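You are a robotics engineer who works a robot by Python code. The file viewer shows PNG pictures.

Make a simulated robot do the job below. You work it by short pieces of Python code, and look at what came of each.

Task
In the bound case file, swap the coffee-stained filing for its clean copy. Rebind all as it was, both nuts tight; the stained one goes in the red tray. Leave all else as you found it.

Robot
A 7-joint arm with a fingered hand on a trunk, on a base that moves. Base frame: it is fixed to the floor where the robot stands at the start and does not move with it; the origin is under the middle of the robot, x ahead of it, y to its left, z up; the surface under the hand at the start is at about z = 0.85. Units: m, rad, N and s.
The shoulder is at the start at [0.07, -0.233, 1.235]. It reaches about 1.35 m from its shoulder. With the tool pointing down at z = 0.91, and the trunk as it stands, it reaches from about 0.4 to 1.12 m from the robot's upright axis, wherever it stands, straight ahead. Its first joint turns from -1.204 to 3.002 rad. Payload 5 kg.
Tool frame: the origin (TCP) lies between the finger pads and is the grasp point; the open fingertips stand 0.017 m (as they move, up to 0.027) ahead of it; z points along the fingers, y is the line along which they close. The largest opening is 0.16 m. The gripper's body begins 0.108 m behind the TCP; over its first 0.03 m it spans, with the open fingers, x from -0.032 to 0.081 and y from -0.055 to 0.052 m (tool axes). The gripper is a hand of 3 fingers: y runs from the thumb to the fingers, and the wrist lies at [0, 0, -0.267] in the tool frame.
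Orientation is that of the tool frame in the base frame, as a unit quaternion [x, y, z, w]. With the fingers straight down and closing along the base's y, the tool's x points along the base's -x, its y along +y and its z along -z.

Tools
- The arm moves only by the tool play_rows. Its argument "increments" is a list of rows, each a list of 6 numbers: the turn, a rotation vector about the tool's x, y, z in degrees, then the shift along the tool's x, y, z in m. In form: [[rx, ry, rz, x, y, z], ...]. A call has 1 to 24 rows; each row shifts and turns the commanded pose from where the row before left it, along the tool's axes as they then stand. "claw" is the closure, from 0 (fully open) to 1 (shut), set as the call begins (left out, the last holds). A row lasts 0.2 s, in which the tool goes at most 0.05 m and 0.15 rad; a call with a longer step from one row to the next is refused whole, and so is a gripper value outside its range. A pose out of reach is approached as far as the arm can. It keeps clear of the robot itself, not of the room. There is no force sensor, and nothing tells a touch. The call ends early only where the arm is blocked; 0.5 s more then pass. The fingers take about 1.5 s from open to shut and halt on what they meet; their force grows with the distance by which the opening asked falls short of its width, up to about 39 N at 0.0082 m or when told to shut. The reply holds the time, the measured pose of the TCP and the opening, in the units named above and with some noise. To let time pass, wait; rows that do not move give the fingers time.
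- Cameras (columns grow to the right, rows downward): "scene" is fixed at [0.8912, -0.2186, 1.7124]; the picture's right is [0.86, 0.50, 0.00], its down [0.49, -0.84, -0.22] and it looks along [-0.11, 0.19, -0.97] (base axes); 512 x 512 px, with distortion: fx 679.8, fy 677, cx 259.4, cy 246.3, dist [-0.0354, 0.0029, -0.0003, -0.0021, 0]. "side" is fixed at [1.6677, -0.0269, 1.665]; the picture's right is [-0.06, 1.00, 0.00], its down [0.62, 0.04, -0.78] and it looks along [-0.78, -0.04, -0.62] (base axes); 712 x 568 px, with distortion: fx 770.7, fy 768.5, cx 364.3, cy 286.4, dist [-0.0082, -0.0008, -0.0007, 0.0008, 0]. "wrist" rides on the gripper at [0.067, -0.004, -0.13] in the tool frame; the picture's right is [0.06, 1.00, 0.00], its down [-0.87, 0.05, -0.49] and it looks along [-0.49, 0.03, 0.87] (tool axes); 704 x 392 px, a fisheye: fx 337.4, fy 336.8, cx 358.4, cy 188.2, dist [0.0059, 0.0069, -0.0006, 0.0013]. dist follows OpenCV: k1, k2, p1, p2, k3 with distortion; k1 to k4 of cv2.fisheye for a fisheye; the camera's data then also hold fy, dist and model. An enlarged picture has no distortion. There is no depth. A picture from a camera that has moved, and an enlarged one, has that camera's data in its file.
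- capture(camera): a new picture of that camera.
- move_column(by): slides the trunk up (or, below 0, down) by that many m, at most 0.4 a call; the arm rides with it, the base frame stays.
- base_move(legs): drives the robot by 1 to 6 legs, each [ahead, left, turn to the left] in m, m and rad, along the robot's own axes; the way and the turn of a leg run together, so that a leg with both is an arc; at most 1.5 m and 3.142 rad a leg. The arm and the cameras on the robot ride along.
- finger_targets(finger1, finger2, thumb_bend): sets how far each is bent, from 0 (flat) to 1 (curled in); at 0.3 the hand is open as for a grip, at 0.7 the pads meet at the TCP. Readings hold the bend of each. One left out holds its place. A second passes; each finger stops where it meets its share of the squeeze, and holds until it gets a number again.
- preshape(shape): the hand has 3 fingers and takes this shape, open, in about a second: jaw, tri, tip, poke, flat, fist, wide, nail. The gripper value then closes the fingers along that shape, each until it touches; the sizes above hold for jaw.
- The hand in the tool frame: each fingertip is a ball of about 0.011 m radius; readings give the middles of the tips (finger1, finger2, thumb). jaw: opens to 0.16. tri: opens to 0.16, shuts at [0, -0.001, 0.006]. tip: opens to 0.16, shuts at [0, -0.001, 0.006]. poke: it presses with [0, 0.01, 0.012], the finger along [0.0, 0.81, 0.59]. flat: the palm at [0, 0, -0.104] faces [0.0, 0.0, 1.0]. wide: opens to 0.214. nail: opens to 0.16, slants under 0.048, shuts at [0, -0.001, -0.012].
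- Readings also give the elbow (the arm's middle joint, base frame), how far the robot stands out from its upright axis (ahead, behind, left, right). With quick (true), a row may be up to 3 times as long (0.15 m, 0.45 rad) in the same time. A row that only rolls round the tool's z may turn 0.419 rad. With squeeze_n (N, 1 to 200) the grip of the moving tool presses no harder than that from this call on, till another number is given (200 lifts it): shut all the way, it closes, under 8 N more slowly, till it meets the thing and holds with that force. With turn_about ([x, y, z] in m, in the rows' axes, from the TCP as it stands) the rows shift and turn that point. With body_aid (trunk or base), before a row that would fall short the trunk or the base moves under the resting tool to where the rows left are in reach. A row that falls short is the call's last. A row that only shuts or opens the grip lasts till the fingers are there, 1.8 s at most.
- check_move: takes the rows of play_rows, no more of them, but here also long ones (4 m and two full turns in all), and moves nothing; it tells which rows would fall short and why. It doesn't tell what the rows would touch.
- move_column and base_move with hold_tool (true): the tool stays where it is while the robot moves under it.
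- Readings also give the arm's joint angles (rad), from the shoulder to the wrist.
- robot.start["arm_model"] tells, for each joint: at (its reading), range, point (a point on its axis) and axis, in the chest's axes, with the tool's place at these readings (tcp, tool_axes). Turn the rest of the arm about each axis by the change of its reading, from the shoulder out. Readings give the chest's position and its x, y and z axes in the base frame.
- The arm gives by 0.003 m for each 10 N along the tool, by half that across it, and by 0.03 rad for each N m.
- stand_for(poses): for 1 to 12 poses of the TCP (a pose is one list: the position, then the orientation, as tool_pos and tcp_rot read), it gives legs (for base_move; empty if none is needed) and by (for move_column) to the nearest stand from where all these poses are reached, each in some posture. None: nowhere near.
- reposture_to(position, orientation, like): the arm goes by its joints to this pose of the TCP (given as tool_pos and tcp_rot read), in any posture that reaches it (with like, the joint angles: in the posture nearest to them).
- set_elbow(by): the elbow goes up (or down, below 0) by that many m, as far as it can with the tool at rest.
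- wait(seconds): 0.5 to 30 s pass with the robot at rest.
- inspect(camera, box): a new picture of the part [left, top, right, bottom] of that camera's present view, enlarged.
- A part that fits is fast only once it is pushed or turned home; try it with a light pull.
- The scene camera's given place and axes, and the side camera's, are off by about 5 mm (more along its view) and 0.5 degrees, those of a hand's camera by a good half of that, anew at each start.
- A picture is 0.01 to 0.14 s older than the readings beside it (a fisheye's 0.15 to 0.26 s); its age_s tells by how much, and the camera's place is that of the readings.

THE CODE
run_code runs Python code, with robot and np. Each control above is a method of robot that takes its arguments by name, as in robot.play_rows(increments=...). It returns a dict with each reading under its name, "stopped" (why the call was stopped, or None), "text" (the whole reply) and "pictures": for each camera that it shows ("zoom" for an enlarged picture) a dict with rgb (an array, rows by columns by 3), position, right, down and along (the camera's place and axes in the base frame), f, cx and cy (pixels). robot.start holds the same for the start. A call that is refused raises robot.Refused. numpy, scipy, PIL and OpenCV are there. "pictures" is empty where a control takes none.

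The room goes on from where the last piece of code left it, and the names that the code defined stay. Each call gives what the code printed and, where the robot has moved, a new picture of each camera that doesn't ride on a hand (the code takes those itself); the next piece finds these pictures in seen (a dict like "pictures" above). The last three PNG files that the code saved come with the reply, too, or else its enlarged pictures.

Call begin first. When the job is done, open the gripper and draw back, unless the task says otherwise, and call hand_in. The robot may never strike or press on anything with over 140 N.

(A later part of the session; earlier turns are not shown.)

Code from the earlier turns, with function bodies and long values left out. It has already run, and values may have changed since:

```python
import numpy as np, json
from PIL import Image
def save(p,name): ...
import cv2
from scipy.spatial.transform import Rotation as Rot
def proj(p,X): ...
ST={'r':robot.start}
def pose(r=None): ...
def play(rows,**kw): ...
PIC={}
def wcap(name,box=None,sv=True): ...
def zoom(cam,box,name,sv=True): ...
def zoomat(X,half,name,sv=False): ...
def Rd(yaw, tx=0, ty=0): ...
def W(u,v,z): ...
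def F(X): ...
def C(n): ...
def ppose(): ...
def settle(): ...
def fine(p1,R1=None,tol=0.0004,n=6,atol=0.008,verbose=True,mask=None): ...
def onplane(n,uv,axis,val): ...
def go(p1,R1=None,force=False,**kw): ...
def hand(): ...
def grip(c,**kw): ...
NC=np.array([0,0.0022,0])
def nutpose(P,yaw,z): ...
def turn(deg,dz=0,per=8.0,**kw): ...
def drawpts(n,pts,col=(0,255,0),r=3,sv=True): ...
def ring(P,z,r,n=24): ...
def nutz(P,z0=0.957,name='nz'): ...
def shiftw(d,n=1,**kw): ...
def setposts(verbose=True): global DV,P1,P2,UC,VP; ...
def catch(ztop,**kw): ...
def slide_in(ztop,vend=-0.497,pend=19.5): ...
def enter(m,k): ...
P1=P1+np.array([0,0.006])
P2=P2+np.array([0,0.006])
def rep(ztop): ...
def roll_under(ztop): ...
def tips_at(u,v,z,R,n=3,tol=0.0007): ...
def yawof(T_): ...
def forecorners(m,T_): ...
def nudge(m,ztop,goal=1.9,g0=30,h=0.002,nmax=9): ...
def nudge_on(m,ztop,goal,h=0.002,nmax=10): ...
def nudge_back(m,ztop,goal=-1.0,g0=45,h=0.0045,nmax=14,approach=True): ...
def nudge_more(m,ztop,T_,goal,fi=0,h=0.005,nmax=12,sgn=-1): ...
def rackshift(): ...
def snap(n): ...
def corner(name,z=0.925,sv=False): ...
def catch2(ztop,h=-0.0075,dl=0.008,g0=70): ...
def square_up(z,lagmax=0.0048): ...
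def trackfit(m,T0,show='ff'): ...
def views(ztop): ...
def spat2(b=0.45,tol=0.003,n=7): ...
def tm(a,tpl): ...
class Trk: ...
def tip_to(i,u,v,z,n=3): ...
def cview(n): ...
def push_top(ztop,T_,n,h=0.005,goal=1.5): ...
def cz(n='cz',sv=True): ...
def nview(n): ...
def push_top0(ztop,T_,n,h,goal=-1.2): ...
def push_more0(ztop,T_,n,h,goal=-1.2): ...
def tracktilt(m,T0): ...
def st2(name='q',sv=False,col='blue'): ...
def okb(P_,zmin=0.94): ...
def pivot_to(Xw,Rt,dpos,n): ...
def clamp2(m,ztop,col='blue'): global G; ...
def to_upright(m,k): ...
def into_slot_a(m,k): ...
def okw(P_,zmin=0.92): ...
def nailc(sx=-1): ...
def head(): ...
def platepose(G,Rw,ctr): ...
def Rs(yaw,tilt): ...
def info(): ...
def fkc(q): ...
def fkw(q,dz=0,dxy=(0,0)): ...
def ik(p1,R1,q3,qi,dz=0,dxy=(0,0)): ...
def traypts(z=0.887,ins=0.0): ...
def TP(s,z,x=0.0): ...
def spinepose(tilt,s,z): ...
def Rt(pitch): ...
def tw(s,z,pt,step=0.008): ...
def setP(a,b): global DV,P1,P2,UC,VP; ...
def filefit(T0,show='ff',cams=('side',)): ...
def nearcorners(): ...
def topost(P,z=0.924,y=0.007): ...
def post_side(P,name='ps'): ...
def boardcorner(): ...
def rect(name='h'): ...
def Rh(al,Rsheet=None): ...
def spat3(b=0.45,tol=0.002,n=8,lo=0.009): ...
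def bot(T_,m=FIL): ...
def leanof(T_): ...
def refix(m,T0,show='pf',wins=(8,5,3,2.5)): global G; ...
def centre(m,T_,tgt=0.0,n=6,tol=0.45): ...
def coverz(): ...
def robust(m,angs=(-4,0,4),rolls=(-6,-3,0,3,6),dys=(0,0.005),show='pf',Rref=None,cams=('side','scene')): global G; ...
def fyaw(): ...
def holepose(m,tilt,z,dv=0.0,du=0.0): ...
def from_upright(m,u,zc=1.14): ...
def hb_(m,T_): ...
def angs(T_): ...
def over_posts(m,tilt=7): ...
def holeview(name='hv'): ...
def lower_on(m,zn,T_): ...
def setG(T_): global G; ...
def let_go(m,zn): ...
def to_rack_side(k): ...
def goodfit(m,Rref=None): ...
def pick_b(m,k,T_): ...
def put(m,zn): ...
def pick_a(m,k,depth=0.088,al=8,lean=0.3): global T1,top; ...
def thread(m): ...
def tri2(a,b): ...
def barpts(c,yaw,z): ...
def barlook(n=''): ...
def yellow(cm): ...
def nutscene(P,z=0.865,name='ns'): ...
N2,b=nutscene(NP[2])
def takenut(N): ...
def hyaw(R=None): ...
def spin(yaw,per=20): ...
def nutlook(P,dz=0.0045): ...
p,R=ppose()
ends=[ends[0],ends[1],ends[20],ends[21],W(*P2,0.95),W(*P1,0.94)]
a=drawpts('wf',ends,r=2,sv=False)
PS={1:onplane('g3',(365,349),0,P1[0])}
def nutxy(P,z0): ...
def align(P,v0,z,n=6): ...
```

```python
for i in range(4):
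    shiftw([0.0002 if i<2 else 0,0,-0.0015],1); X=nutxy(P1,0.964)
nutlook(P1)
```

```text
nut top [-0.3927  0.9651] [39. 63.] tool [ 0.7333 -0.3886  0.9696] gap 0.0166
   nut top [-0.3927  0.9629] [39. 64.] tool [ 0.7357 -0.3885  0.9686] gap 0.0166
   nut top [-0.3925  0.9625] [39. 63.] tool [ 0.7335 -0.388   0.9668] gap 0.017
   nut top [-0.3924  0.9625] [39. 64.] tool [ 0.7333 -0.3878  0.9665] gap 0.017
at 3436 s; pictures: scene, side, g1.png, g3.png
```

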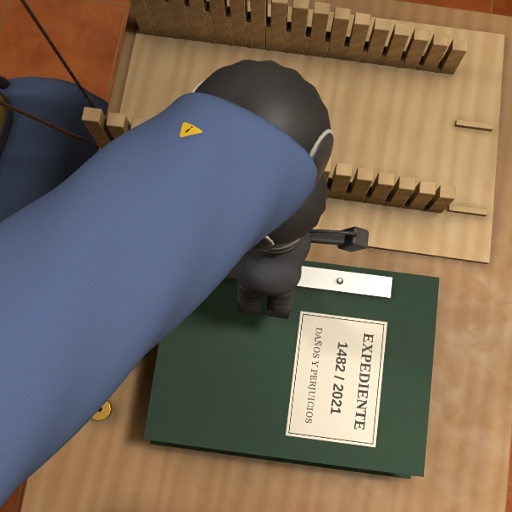

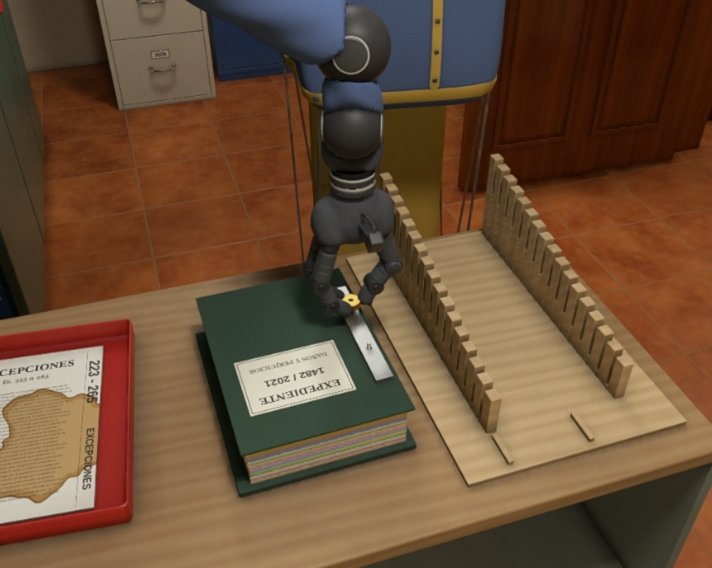

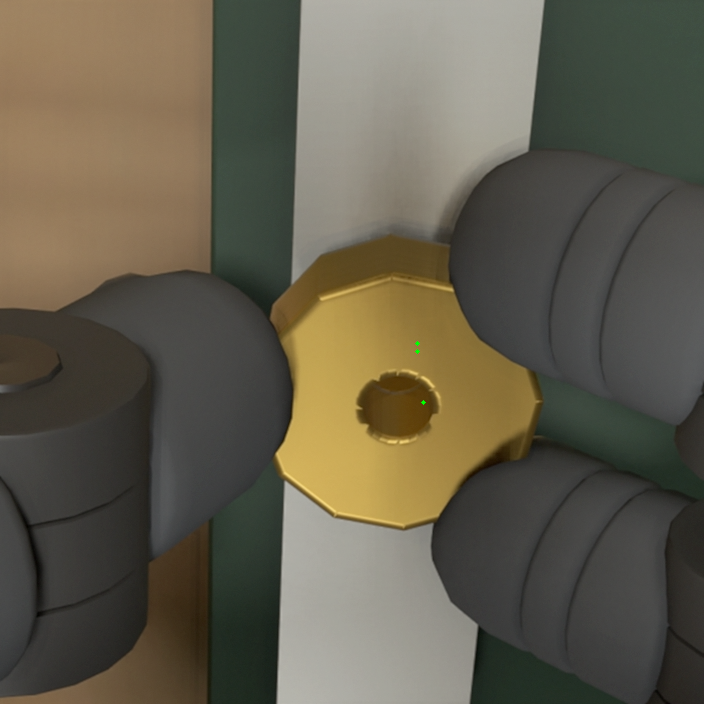

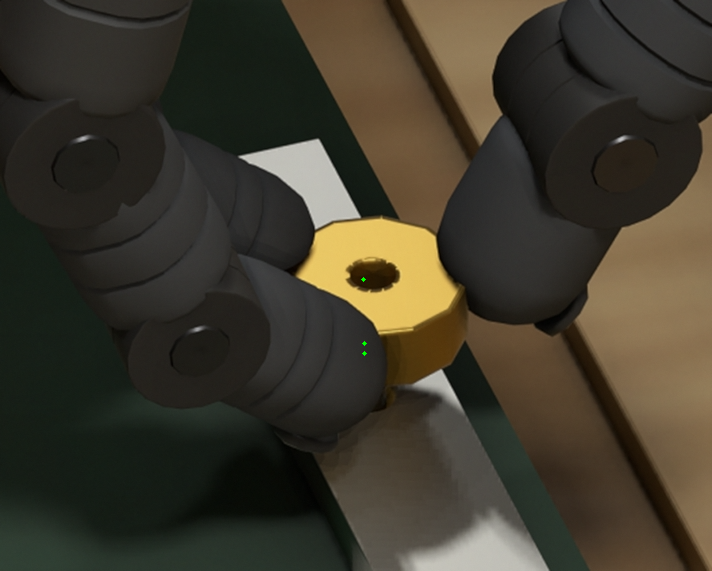

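```python
for d in [[0,-0.0007,0.0003],[0,-0.0007,0],[0,-0.0005,0]]:
    shiftw(d,1); X=nutxy(P1,0.962)
    if X[2]<0.961: break
nutlook(P1)
```

```text
nut top [-0.3929  0.9625] [39. 63.] tool [ 0.7331 -0.3882  0.9665] gap 0.017
   nut top [-0.3927  0.9598] [38. 64.] tool [ 0.7348 -0.3876  0.9655] gap 0.0158
at 3438 s; pictures: scene, side, g1.png, g3.png
```

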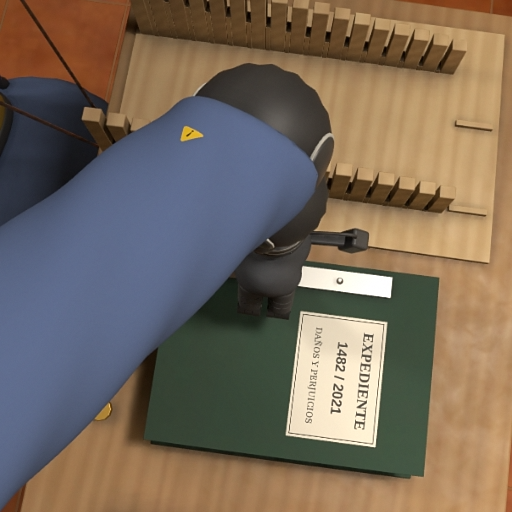

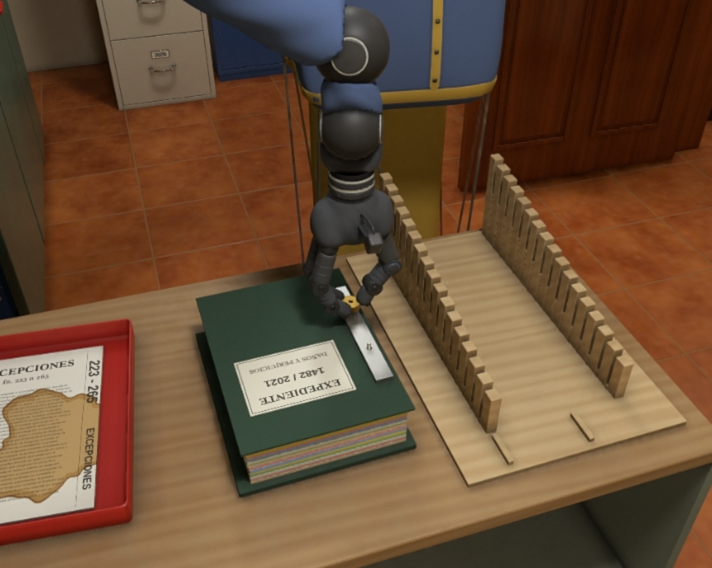

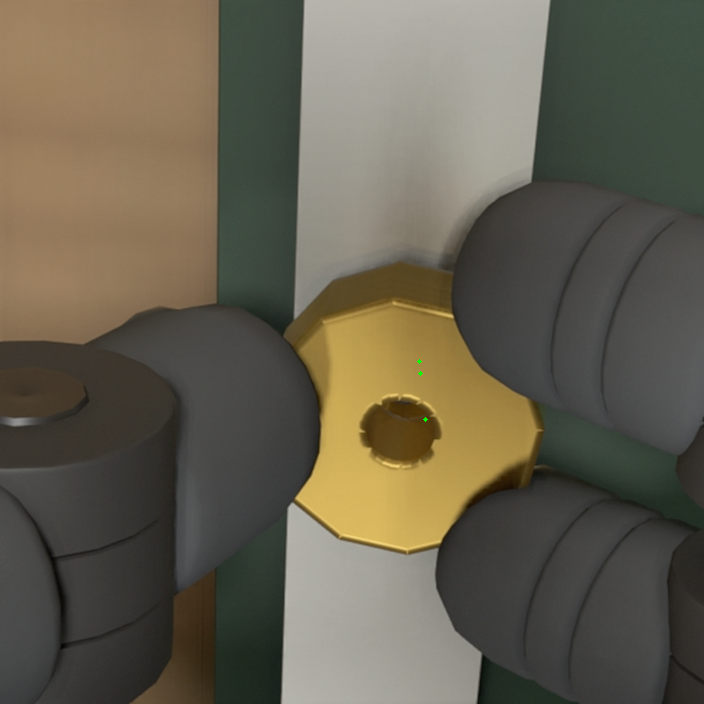

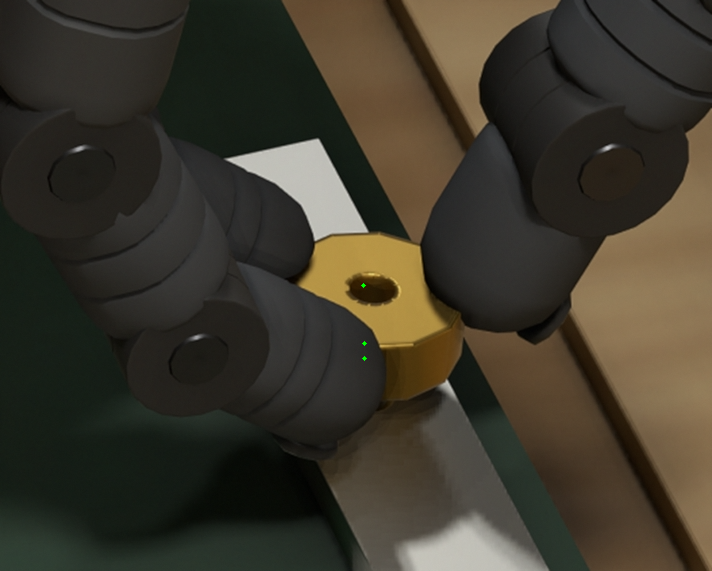

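```python
c=proj(C('D0'),W(*P1,0.954))[0];zoom('side',[c[0]-18,c[1]-14,c[0]+18,c[1]+14],'h3',False)
a=np.asarray(C('h3')['rgb']);Image.fromarray(((a/255.)**0.6*255).astype(np.uint8)).save('h3.png')
p,R=ppose();zoomat(p+R@[0,0.002,0.008],35,'h1',False)
a=np.asarray(C('h1')['rgb']);Image.fromarray(((a/255.)**0.6*255).astype(np.uint8)).save('h1.png')
hand()
```

```text
jaw gap 0.0158 bend [0.67, 0.66, 0.67] tips [[0.0148, 0.0169, 0.0066], [-0.0152, 0.0177, 0.0067], [0.0003, -0.0168, 0.0043]]
at 3438 s; pictures: h3.png, h1.png
```

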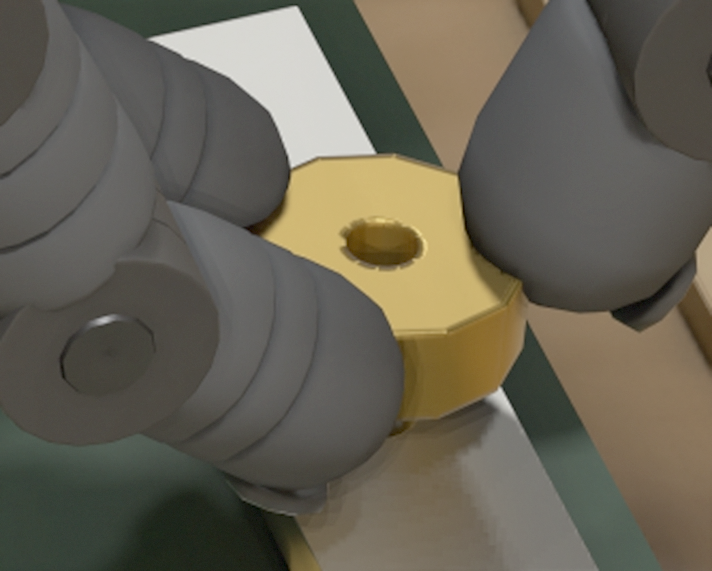

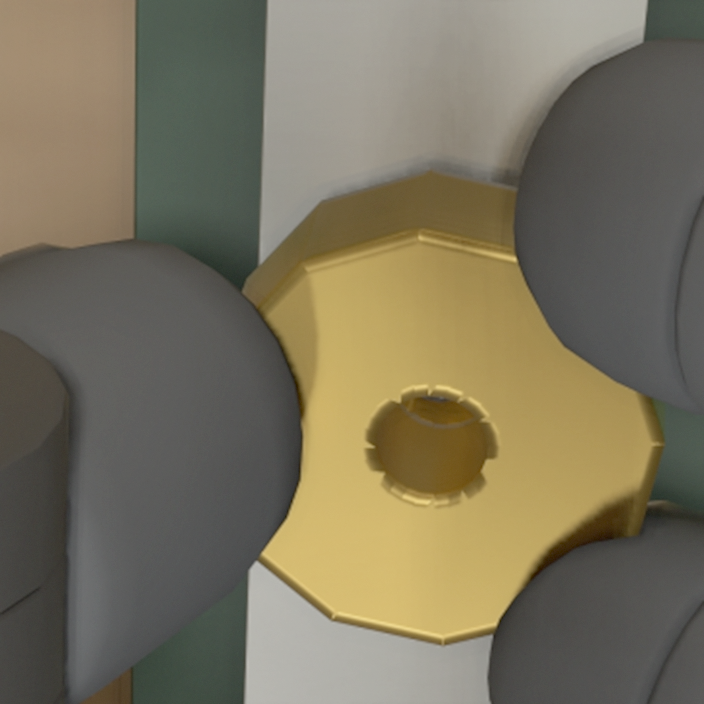

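```python
from scipy.optimize import least_squares
def nutmodel(x,r=0.0135,h=0.014):
    R=Rot.from_euler('zxy',[x[3],x[4],x[5]],degrees=True).as_matrix()
    def pt(k,b): 
        a=np.radians(30*k);q=np.array([r*np.cos(a),r*np.sin(a),-h*b]) if k is not None and k<99 else np.array([0,0,-h*b])
        return W(*(x[:3]+R@q))
    return pt
obs=[((0,0),(420,237)),((1,0),(305,268)),((5,0),(334,617)),((6,0),(443,642)),((9,0),(659,443)),((0,1),(431,171)),((1,1),(324,200)),((100,0),(432,446))]
for r in [0.0125,0.0135]:
  for h in [0.010,0.012,0.014]:
    def res(x):
        pt=nutmodel(x,r,h);return np.concatenate([proj(C('h1'),pt(*k))[0]-np.array(o) for k,o in obs])
    s=least_squares(res,[0.7327,-0.3927,0.96,0,0,0],x_scale=[.001,.001,.001,1,1,1]);print(r,h,np.round(s.x,4),np.round(np.sqrt(np.mean(s.fun**2)),2))
print(F(pose()[0]),[F(v) for v in ppose()[1].T])
```

```text
0.0125 0.01 [ 0.7368 -0.3909  0.9726  7.6831 -5.4484 -0.694 ] 0.66
0.0125 0.012 [ 0.7357 -0.391   0.9705  7.542  -4.7375  2.0656] 1.91
0.0125 0.014 [ 0.735  -0.3911  0.9689  7.397  -4.2202  4.4593] 3.04
0.0135 0.01 [ 0.7322 -0.3916  0.9632  7.727  -5.7735 -1.7467] 0.97
0.0135 0.012 [ 0.731  -0.3917  0.9608  7.6071 -5.0261  0.8713] 1.29
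0.0135 0.014 [ 0.7301 -0.3919  0.9589  7.471  -4.4678  3.2727] 2.5
[ 0.7348 -0.3876  0.9655] [array([ 1.    ,  0.0012, -0.0012]), array([ 0.0012, -1.    , -0.0029]), array([-0.0012,  0.0029, -1.    ])]
at 3438 s; pictures: none, as the robot has not moved
```

```python
print([k for k in PIC.keys()][:200])
c=proj(C('D0'),W(*N2))[0];print(c);zoom('side',[c[0]-18,c[1]-14,c[0]+18,c[1]+14],'h4',False)
a=np.asarray(C('h4')['rgb']);Image.fromarray(((a/255.)**0.6*255).astype(np.uint8)).save('h4.png')
```

```text
['a1', 'a2', 'a2z', 'a2y', 'c0f', 'c0', 'c1f', 'c1', 'c2f', 'c2', 'c3f', 'c3', 'c4f', 'c4', 'c6f', 'c6', 'c7f', 'c7', 'tmp', 'n1a', 'n2a', 'nma', 'n1b', 'n2b', 'nmb', 'r1', 'r2', 't1', 't2', 'sl', 'dl', 'drack', 'srack', 'dfile', 'S0', 'D0', 'g1', 'g2', 'g3', 'nz', 'b1', 't3', 'ta0', 'ta1', 'ta2', 'ta3', 't4', 'tb0', 'tb1', 'tb2', 'tb3', 'lc', 'sl2', 'tvL', 'tvR', 'peL', 'peR', 'st2', 'st1', 'cz0', 'cz1', 'cz2', 'cz3', 'st22', 'st21', 'ev', 'cl', 'k1', 'k2', 'w1', 'ly', 'w2', 'pf_side', 'pf_scene', 'ks0', 'ks1', 'kd0', 'kd1', 'eh', 'a', 'b', 'w', 'z1', 'z2', 'po', 'rk', 's0', 's1', 's2', 'wz', 's3', 's4', 's5', 'k0', 'cz', 'sz', 'sz2', 'b2', 'b3', 'a3', 'q0', 'q1', 'w0', 'w3', 'bc', 'h', 'hv0', 'hv1', 'ns', 'wf', 'h3', 'h1']
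[207.6853 300.909 ]
at 3438 s; pictures: h4.png
```

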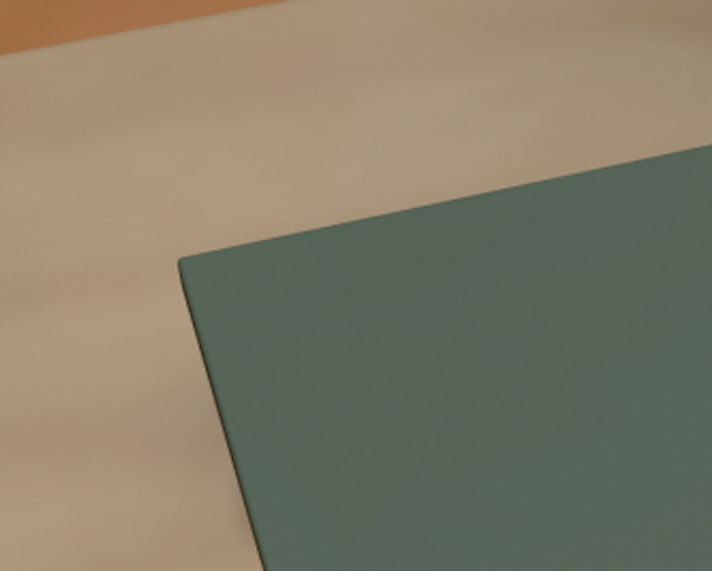

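```python
ims=[Image.fromarray(np.asarray(C(k)['rgb'])).resize((470,400)) for k in ['n1a','n2a','nma','n1b','n2b','nmb']]
M=Image.new('RGB',(1410,800))
for i,im in enumerate(ims):M.paste(im,(470*(i%3),400*(i//3)))
M.save('m.png')
```

```text
at 3438 s; pictures: m.png
```

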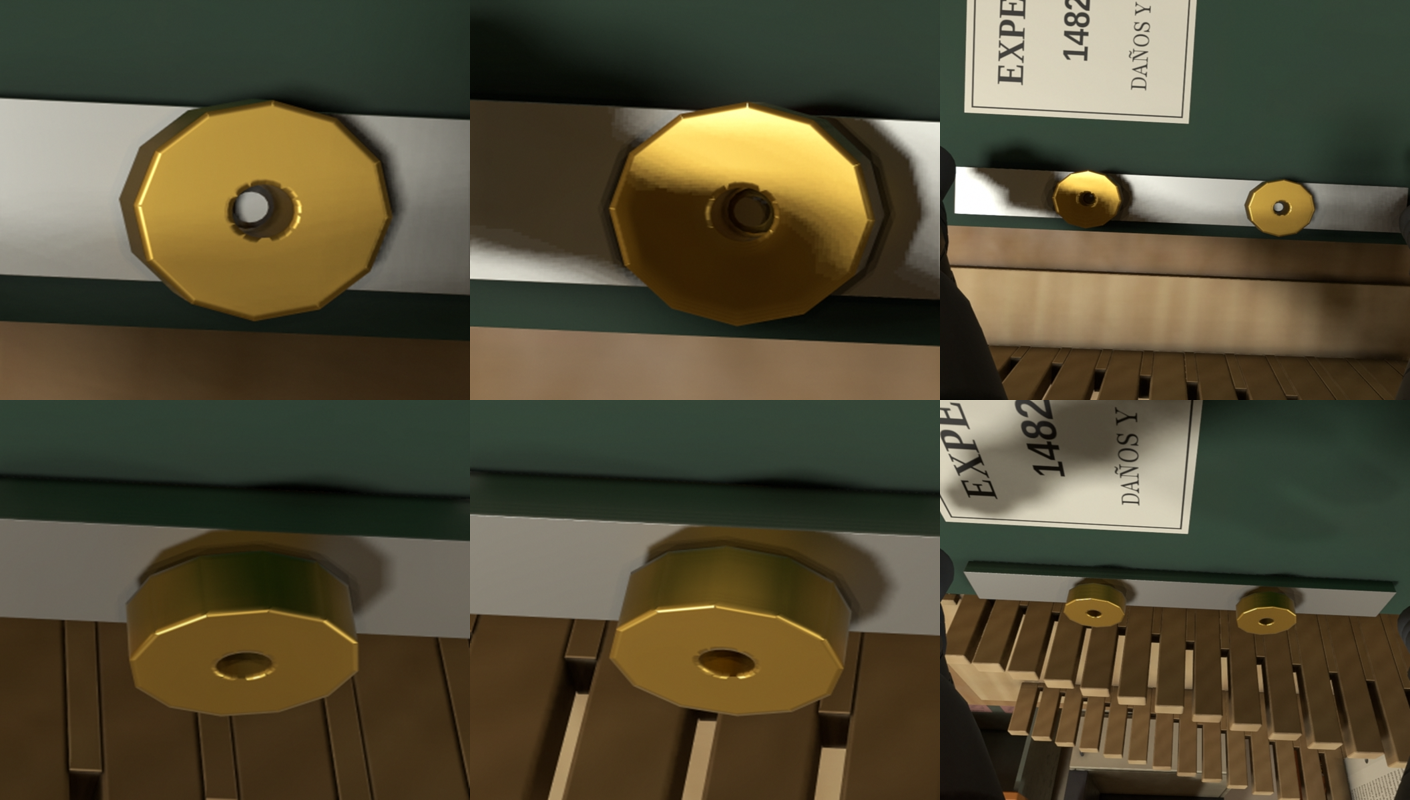

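```python
grip(0.72); X=nutxy(P1,0.959); nutlook(P1)
```

```text
jaw gap 0.0462 bend [0.59, 0.59, 0.58] tips [[0.0155, 0.0336, 0.0061], [-0.0152, 0.0335, 0.0061], [0.0001, -0.0344, 0.0043]]
   nut top [-0.3936  0.9588] [40. 63.] tool [ 0.7349 -0.3875  0.9652] gap 0.0462
at 3440 s; pictures: scene, side, g1.png, g3.png
```

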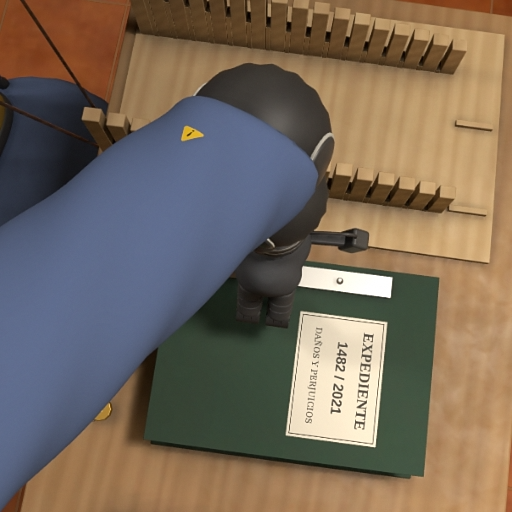

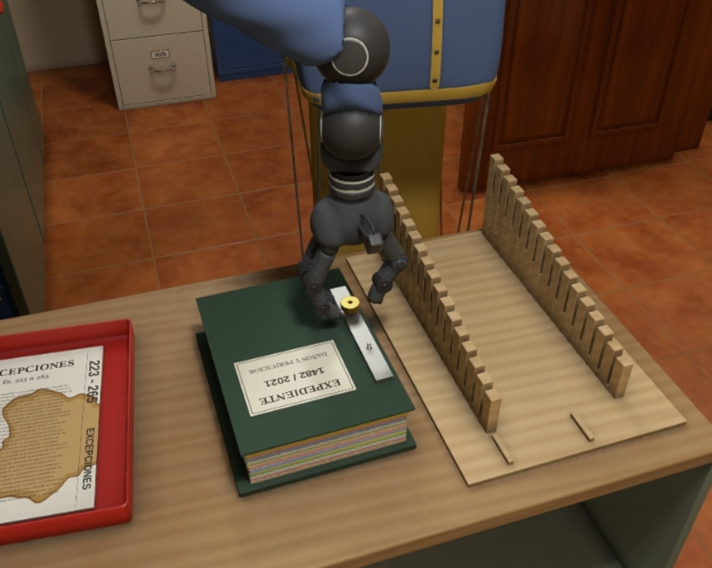

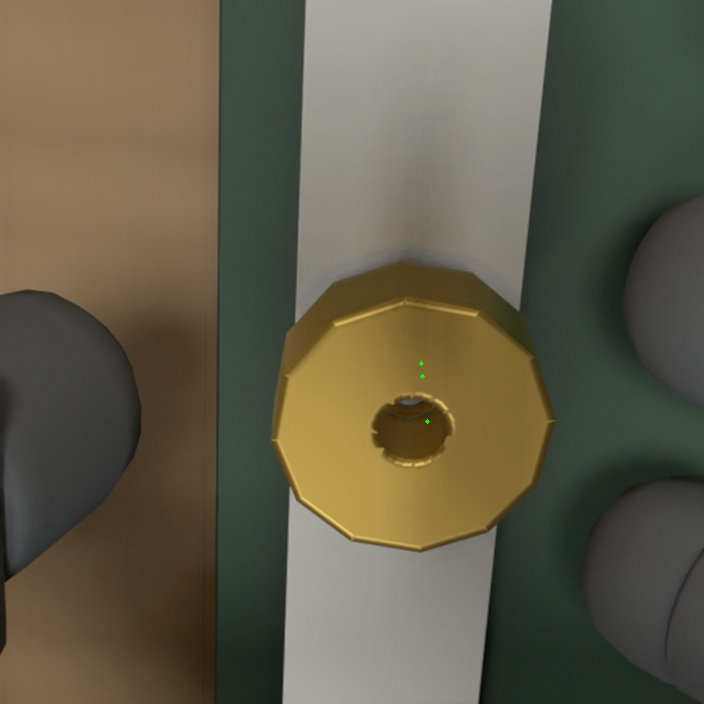

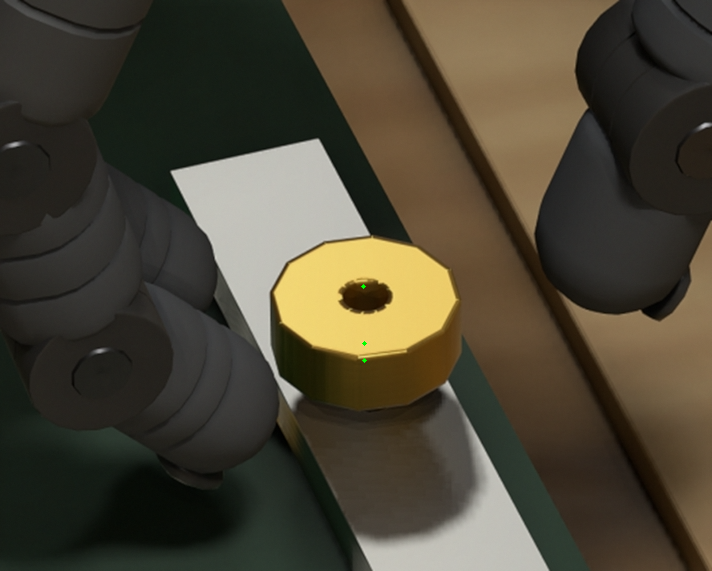

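```python
import linecache
def nutphase(P,z0):
    X=nutz(P,z0)
    if X is None:return None,None
    cm=C('nz');a=np.asarray(cm['rgb']).astype(float)
    ang=np.radians(np.arange(0,360,2.));rs=np.arange(0.0105,0.0155,0.0001);E=[]
    from scipy.ndimage import map_coordinates
    g=a[...,0]+a[...,1]-a[...,2]
    for t in ang:
        pts=np.array([W(X[0]+r*np.cos(t),X[1]+r*np.sin(t),X[2]) for r in rs]);uv=proj(cm,pts)
        v=map_coordinates(g,[uv[:,1],uv[:,0]],order=1);d=v[:-3]-v[3:];E.append(rs[np.argmax(d)+1])
    E=np.array(E);A=np.c_[np.ones_like(ang),np.cos(ang),np.sin(ang),np.cos(2*ang),np.sin(2*ang),np.cos(12*ang),np.sin(12*ang)]
    w=np.ones(len(E))
    for k in range(6):
        c=np.linalg.lstsq(A*w[:,None],E*w,rcond=None)[0];w=1/(1+((E-A@c)/0.0002)**2)
    ph=np.degrees(np.arctan2(c[6],c[5]))/12%30
    print('   phase %.1f amp %.2f mm r %.1f'%(ph,np.hypot(c[5],c[6])*1e3,c[0]*1e3));return X,ph
TIGHT={1:0.,2:0.}
def tstroke(P,k,ztop,y0=370,y1=100,sq=15,pitch=0.00105,per=8.0,release=True):
    spin(y0)
    p,R=nutpose(P,y0,max(0.9597,ztop+0.003));go(p,R,verbose=False);fine(p,R,tol=0.0006,n=3,verbose=False)
    play([[0,0,0,0,0,0]],claw=1.0,squeeze_n=sq);settle();g=ST['r']['finger_gap']
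    r=turn(y1-y0,dz=pitch*(y1-y0)/360,per=per);settle();ST['yaw']=y1;TIGHT[k]+=y0-y1
    p,R=ppose();print('turned',TIGHT[k],'gap',g,ST['r']['finger_gap'],'axis',F(p+R@NC),'yaw %.1f'%hyaw(R),r.get('stopped'))
    if release:
        play([[0,0,0,0,0,0]],claw=0.72);settle()
        return nutphase(P,ztop-0.0005)
X,ph=nutphase(P1,0.9588)
X,ph=tstroke(P1,1,0.9588,y0=365,y1=100)
save(PIC['nz'],'nz.png')
```

```text
nut top [ 0.7327 -0.3936  0.9587] [37.4 61.5]
   phase 8.0 amp 0.17 mm r 13.0
turned 265.0 gap 0.0162 0.0151 axis [ 0.7333 -0.3939  0.962 ] yaw 100.0 None
no hole
at 3458 s; pictures: scene, side, nz.png
```

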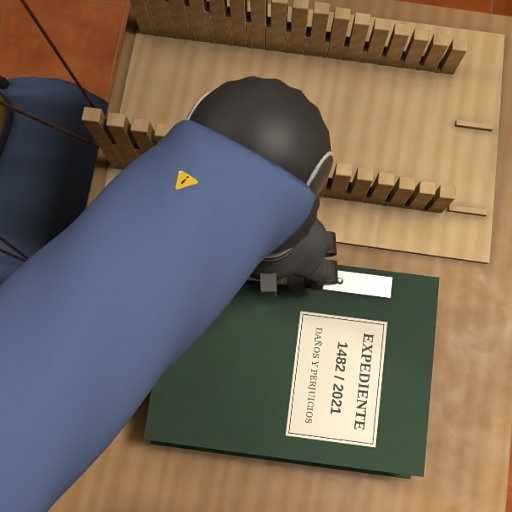

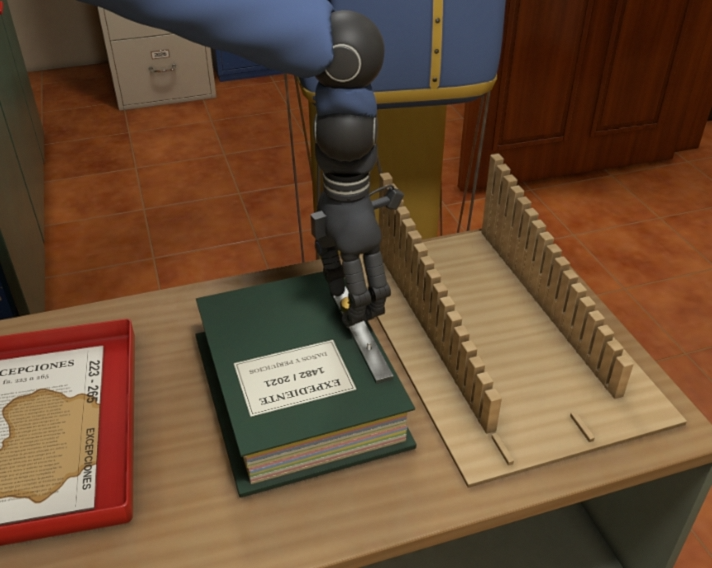

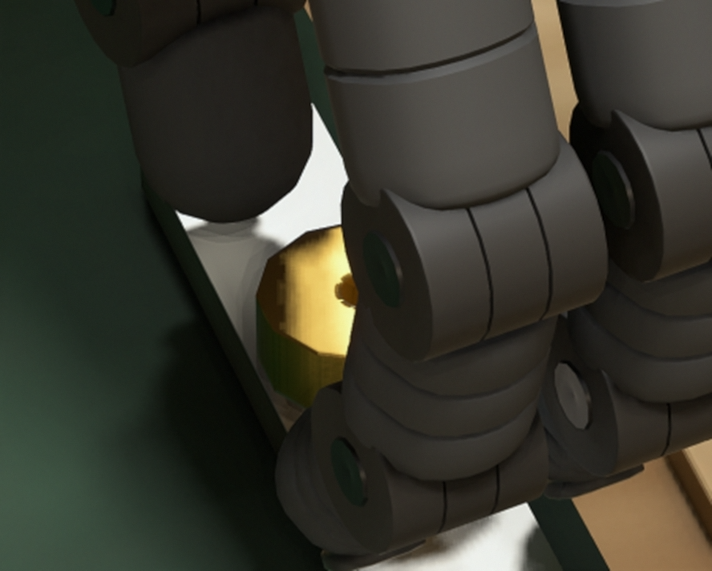

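```python
def tstroke(P,k,ztop,y0=370,y1=100,sq=15,pitch=0.00105,per=8.0,back=370):
    spin(y0)
    p,R=nutpose(P,y0,max(0.9597,ztop+0.002));go(p,R,verbose=False);fine(p,R,tol=0.0006,n=3,verbose=False)
    play([[0,0,0,0,0,0]],claw=1.0,squeeze_n=sq);settle();g=ST['r']['finger_gap']
    r=turn(y1-y0,dz=pitch*(y1-y0)/360,per=per);settle();ST['yaw']=y1;TIGHT[k]+=y0-y1
    p,R=ppose();print('turned',TIGHT[k],'gap',g,ST['r']['finger_gap'],'axis',F(p+R@NC),'yaw %.1f'%hyaw(R),r.get('stopped'))
    if back:
        play([[0,0,0,0,0,0]],claw=0.72);settle();spin(back);settle()
        return nutphase(P,ztop-0.0005)
spin(370);settle()
X,ph=nutphase(P1,0.958)
save(PIC['nz'],'nz.png')
```

```text
nut top [ 0.7327 -0.3936  0.9581] [36.6 63.2]
   phase 16.0 amp 0.18 mm r 13.0
at 3462 s; pictures: scene, side, nz.png
```

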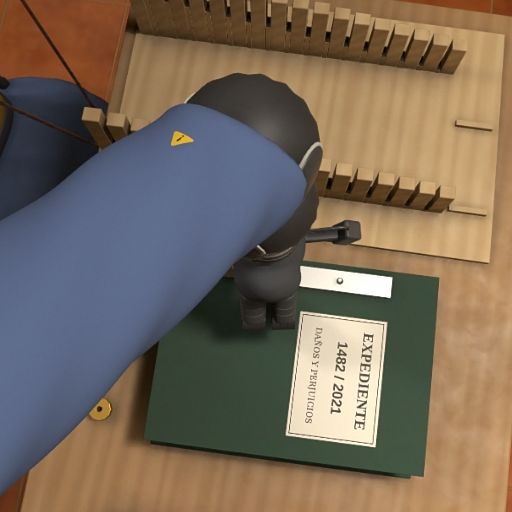

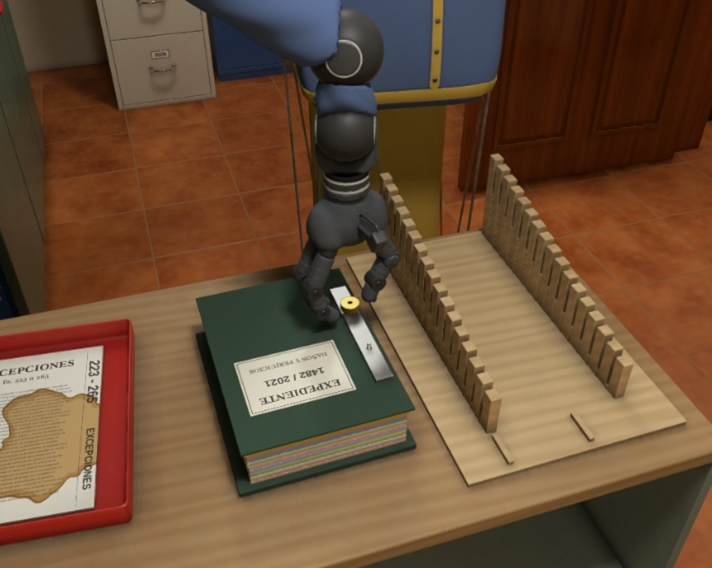

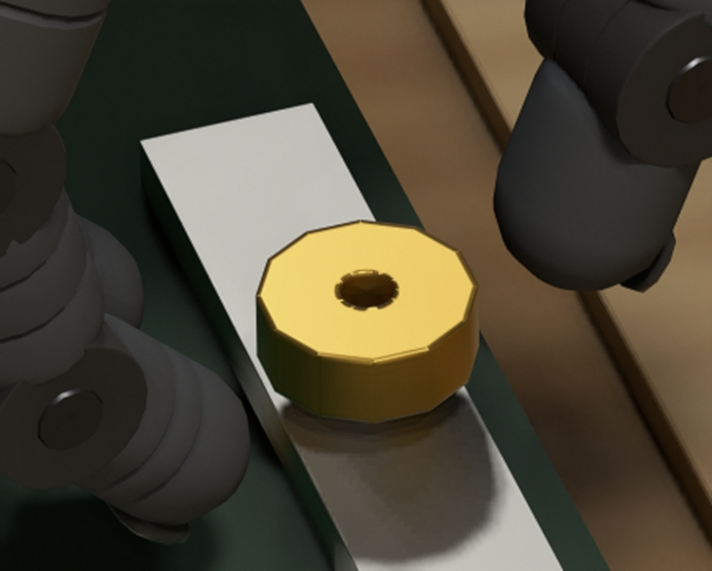

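```python
zt=X[2]
for i in range(3):
    X,ph=tstroke(P1,1,zt)
    if X is None or abs(zt-X[2]-0.0008)>0.0004:break
    zt=X[2]
save(PIC['nz'],'nz.png')
```

```text
turned 535.0 gap 0.0167 0.0167 axis [ 0.7329 -0.3951  0.9593] yaw 99.6 None
nut top [ 0.7327 -0.3937  0.9573] [37.1 61.8]
   phase 17.5 amp 0.17 mm r 13.0
turned 805.0 gap 0.0152 0.0138 axis [ 0.7328 -0.3938  0.9593] yaw 100.2 None
nut top [ 0.7327 -0.3937  0.9566] [37.4 62.5]
   phase 19.2 amp 0.18 mm r 13.0
turned 1075.0 gap 0.0171 0.017 axis [ 0.7333 -0.3939  0.9581] yaw 99.8 None
nut top [ 0.7327 -0.3937  0.9559] [37.2 61.6]
   phase 19.6 amp 0.19 mm r 13.2
at 3523 s; pictures: scene, side, nz.png
```

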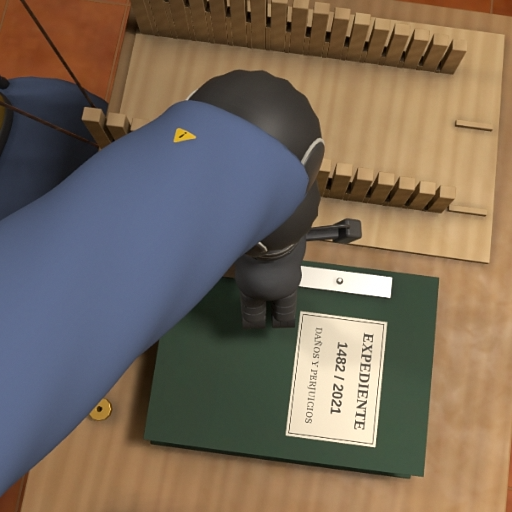

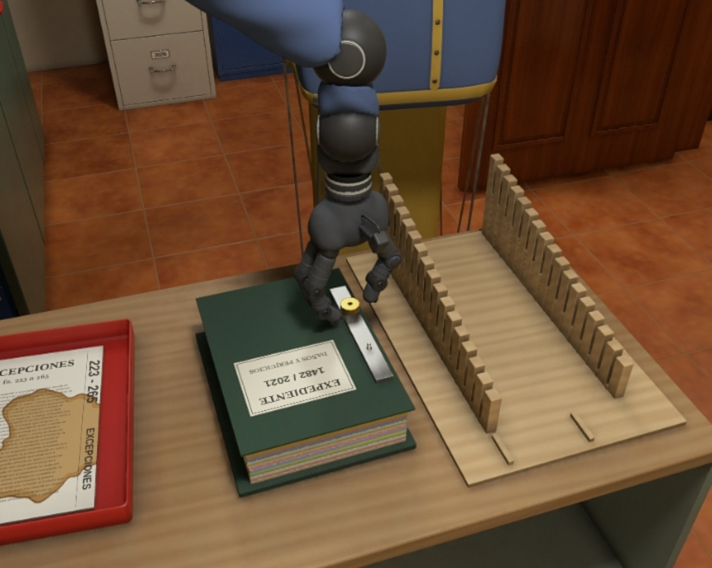

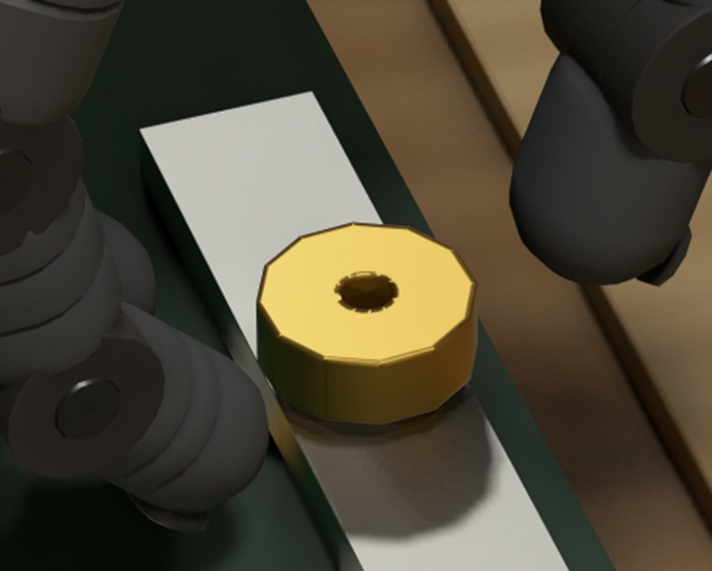

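```python
X,ph=tstroke(P1,1,zt);zt1=X[2]
save(PIC['nz'],'nz.png')
shiftw([0,0,0.045],5)
spin(180);settle();info()
go(W(0.60,-0.68,1.06),Rd(180))
setposts()
N2n,im=nutscene(N2);Image.fromarray(im.astype(np.uint8)).save('ns.png')
```

```text
turned 1345.0 gap 0.0164 0.0118 axis [ 0.734  -0.3942  0.959 ] yaw 99.9 None
nut top [ 0.7327 -0.3938  0.9552] [36.6 62.7]
   phase 19.7 amp 0.18 mm r 13.0
tool [ 0.7303 -0.3956  1.0047] q [1.958, 0.668, -2.011, 2.07, -1.262, 0.169, 1.189] elbow [ 0.5028 -0.7343  1.4895] gap 0.0454
t 3552.0 at [ 0.5991 -0.6798  1.057 ] err [ 0.9 -0.2  3. ] deg [ 0.13  0.09 -0.21] q [2.271, 1.213, -2.222, 2.131, -1.464, 0.199, 0.677] gap 0.0454
posts [[0.7322, -0.3939, 0.95], [0.8122, -0.3925, 0.95]] dist 0.08003762805767207
nut [ 0.5512 -0.5784  0.865 ] [70. 75.] 1
at 3552 s; pictures: scene, side, nz.png, ns.png
```

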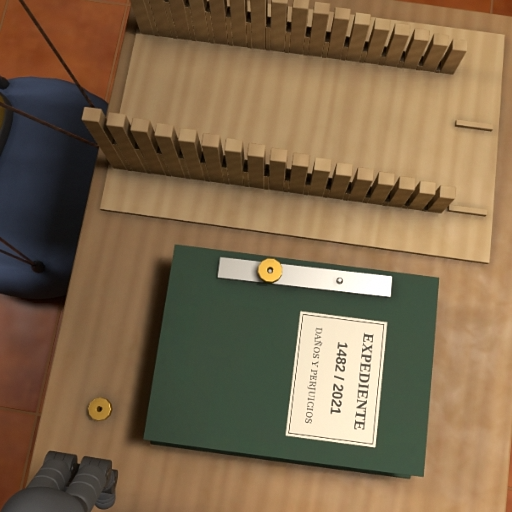

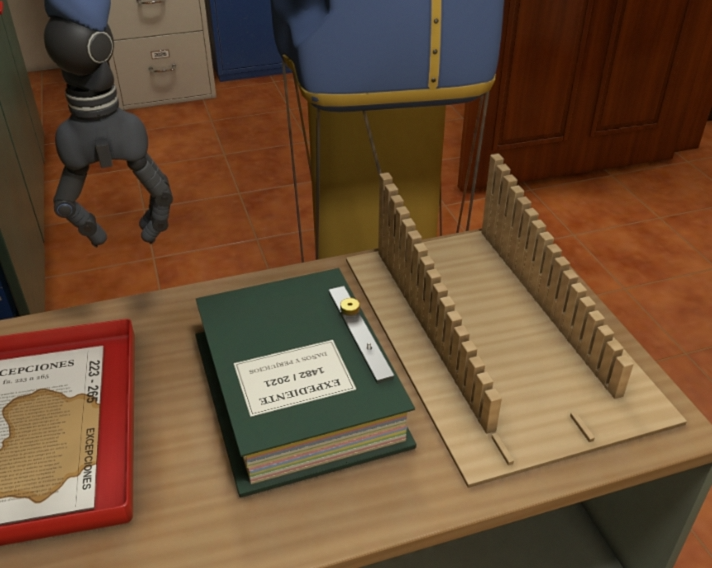

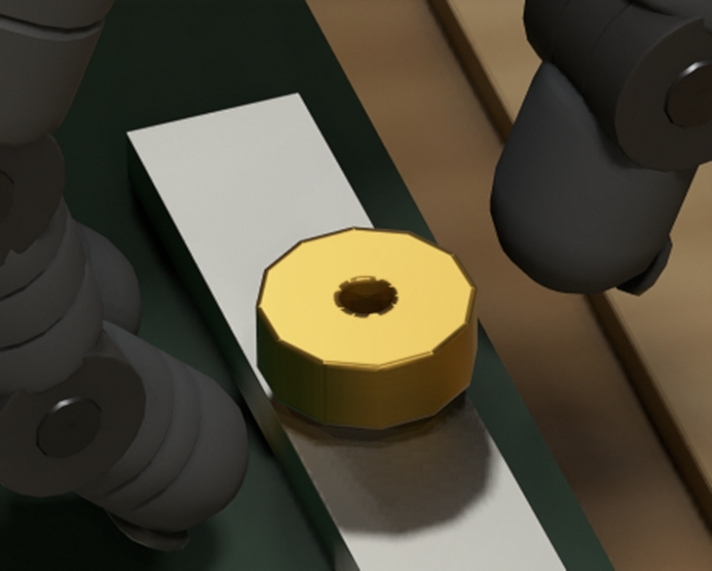

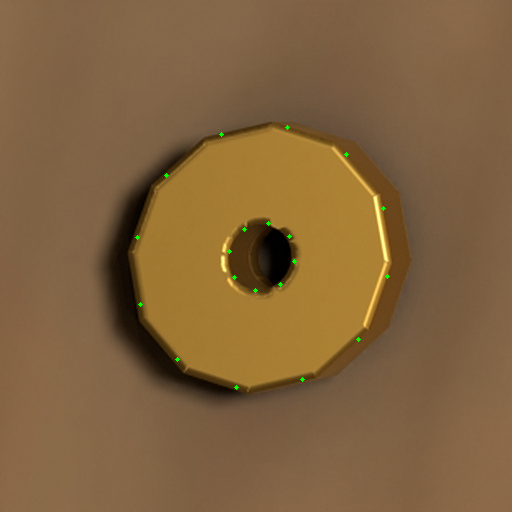

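```python
P1=np.array([0.7327,-0.3939])
c=proj(C('D0'),W(*P2,0.947))[0];zoom('side',[c[0]-15,c[1]-12,c[0]+15,c[1]+12],'p2',False)
drawpts('p2',[W(*P2,0.9487),W(*P2,0.940)],r=2)
go(*nutpose(N2,180,1.03),verbose=False);go(*nutpose(N2,180,0.895),step=0.015,f=True)
nutlook(N2[:2])
zoomat(W(*N2),70,'g1',False);drawpts('g1',np.r_[ring(N2,0.865,0.0135,12),ring(N2,0.865,0.0035,8)],r=2)
```

```text
t 3562.4 at [ 0.5509 -0.5799  0.8949] err [ 0.3 -0.8  0.1] deg [0.01 0.1  0.32] n 5 q [1.948, 1.147, -2.232, 2.304, -1.239, -0.098, 0.923] gap 0.0454
at 3562 s; pictures: scene, side, p2.png, g3.png, g1.png
```

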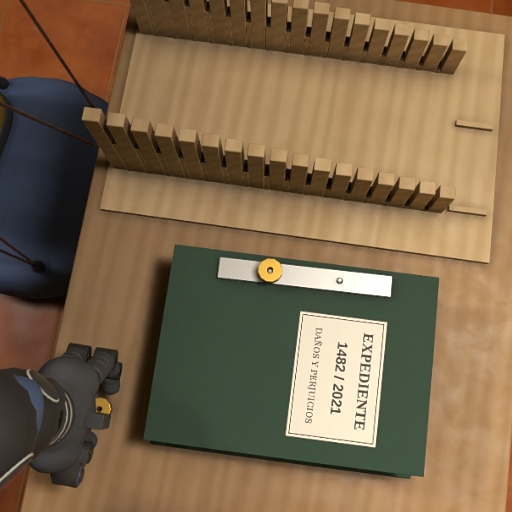

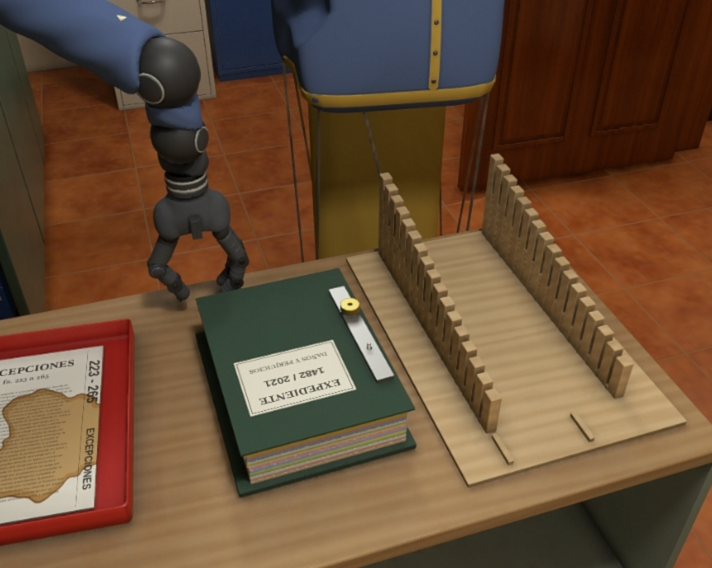

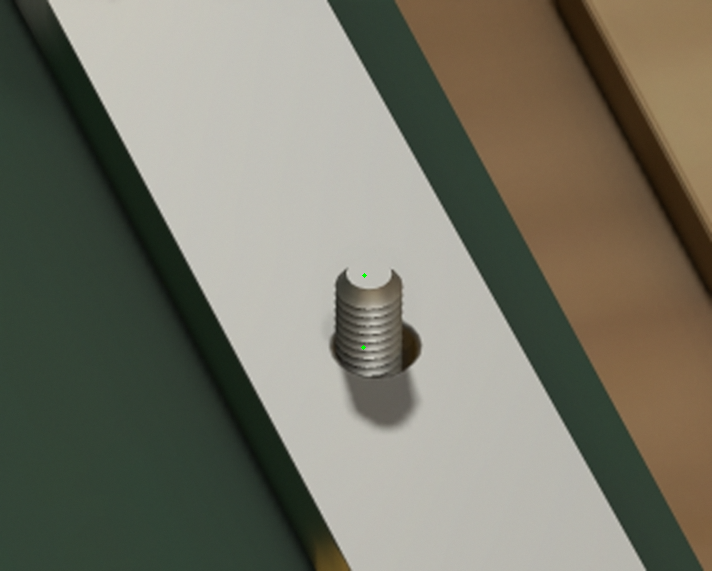

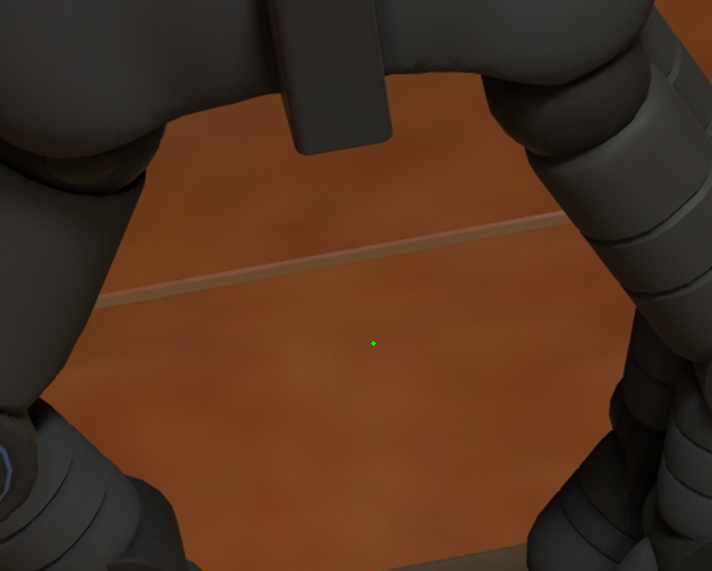

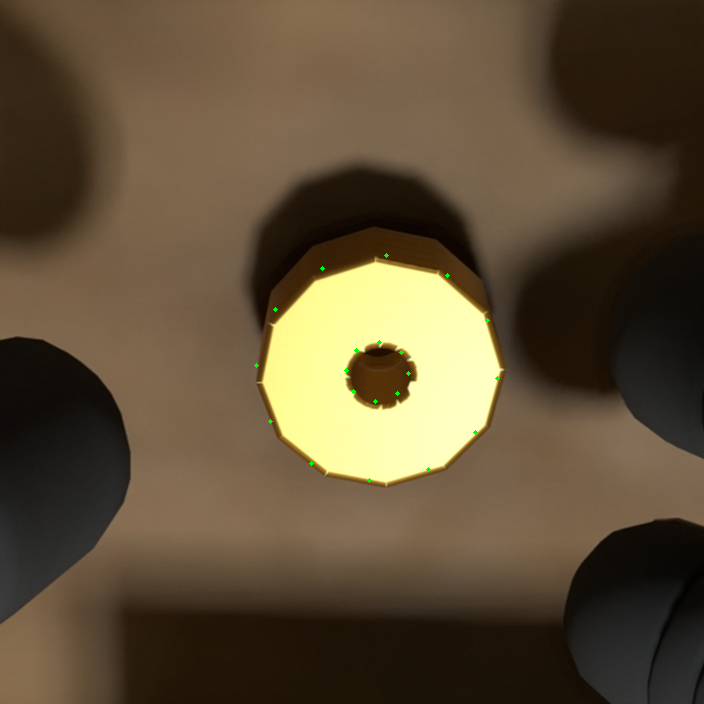

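```python
print(onplane('p2',(369,273),0,P2[0]))
takenut(N2);hand()
go(*nutpose(P2,180,0.995),step=0.02,verbose=False);ST['yaw']=180
spin(360,12);settle()
go(*nutpose(P2,360,0.980),step=0.005,f=True);hand()
nutlook(P2)
```

```text
[ 0.8122 -0.392   0.9488]
t 3570.8 at [ 0.5505 -0.5816  0.8682] err [0.7 1.  1.1] deg [-0.19  0.29  0.33] n 5 q [1.895, 1.147, -2.238, 2.285, -1.203, -0.143, 0.901] gap 0.0454
jaw gap 0.0165 bend [0.67, 0.66, 0.66] tips [[0.0149, 0.0178, 0.0057], [-0.0155, 0.0194, 0.0059], [-0.0006, -0.0185, 0.004]]
[ 0.5505 -0.5816  0.8681]
jaw gap 0.0165 bend [0.67, 0.66, 0.66] tips [[0.0149, 0.0178, 0.0057], [-0.0155, 0.0194, 0.0059], [-0.0006, -0.0185, 0.004]]
jaw gap 0.0165 bend [0.67, 0.66, 0.66] tips [[0.0149, 0.0178, 0.0057], [-0.0155, 0.0194, 0.0059], [-0.0006, -0.0185, 0.004]]
jaw gap 0.0158 bend [0.67, 0.66, 0.66] tips [[0.015, 0.0163, 0.0063], [-0.0151, 0.0176, 0.006], [-0.0013, -0.0194, 0.0055]]
t 3592.4 at [ 0.8122 -0.39    0.9801] err [ 0.  -0.3 -0.1] deg [ 0.03  0.04 -0.  ] n 5 q [1.998, 0.529, -2.176, 1.874, -1.107, 0.232, -2.025] gap 0.0152
jaw gap 0.0152 bend [0.67, 0.66, 0.66] tips [[0.015, 0.0163, 0.0063], [-0.0151, 0.0176, 0.006], [-0.0005, -0.0189, 0.0052]]
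at 3592 s; pictures: scene, side, g1.png, g3.png
```

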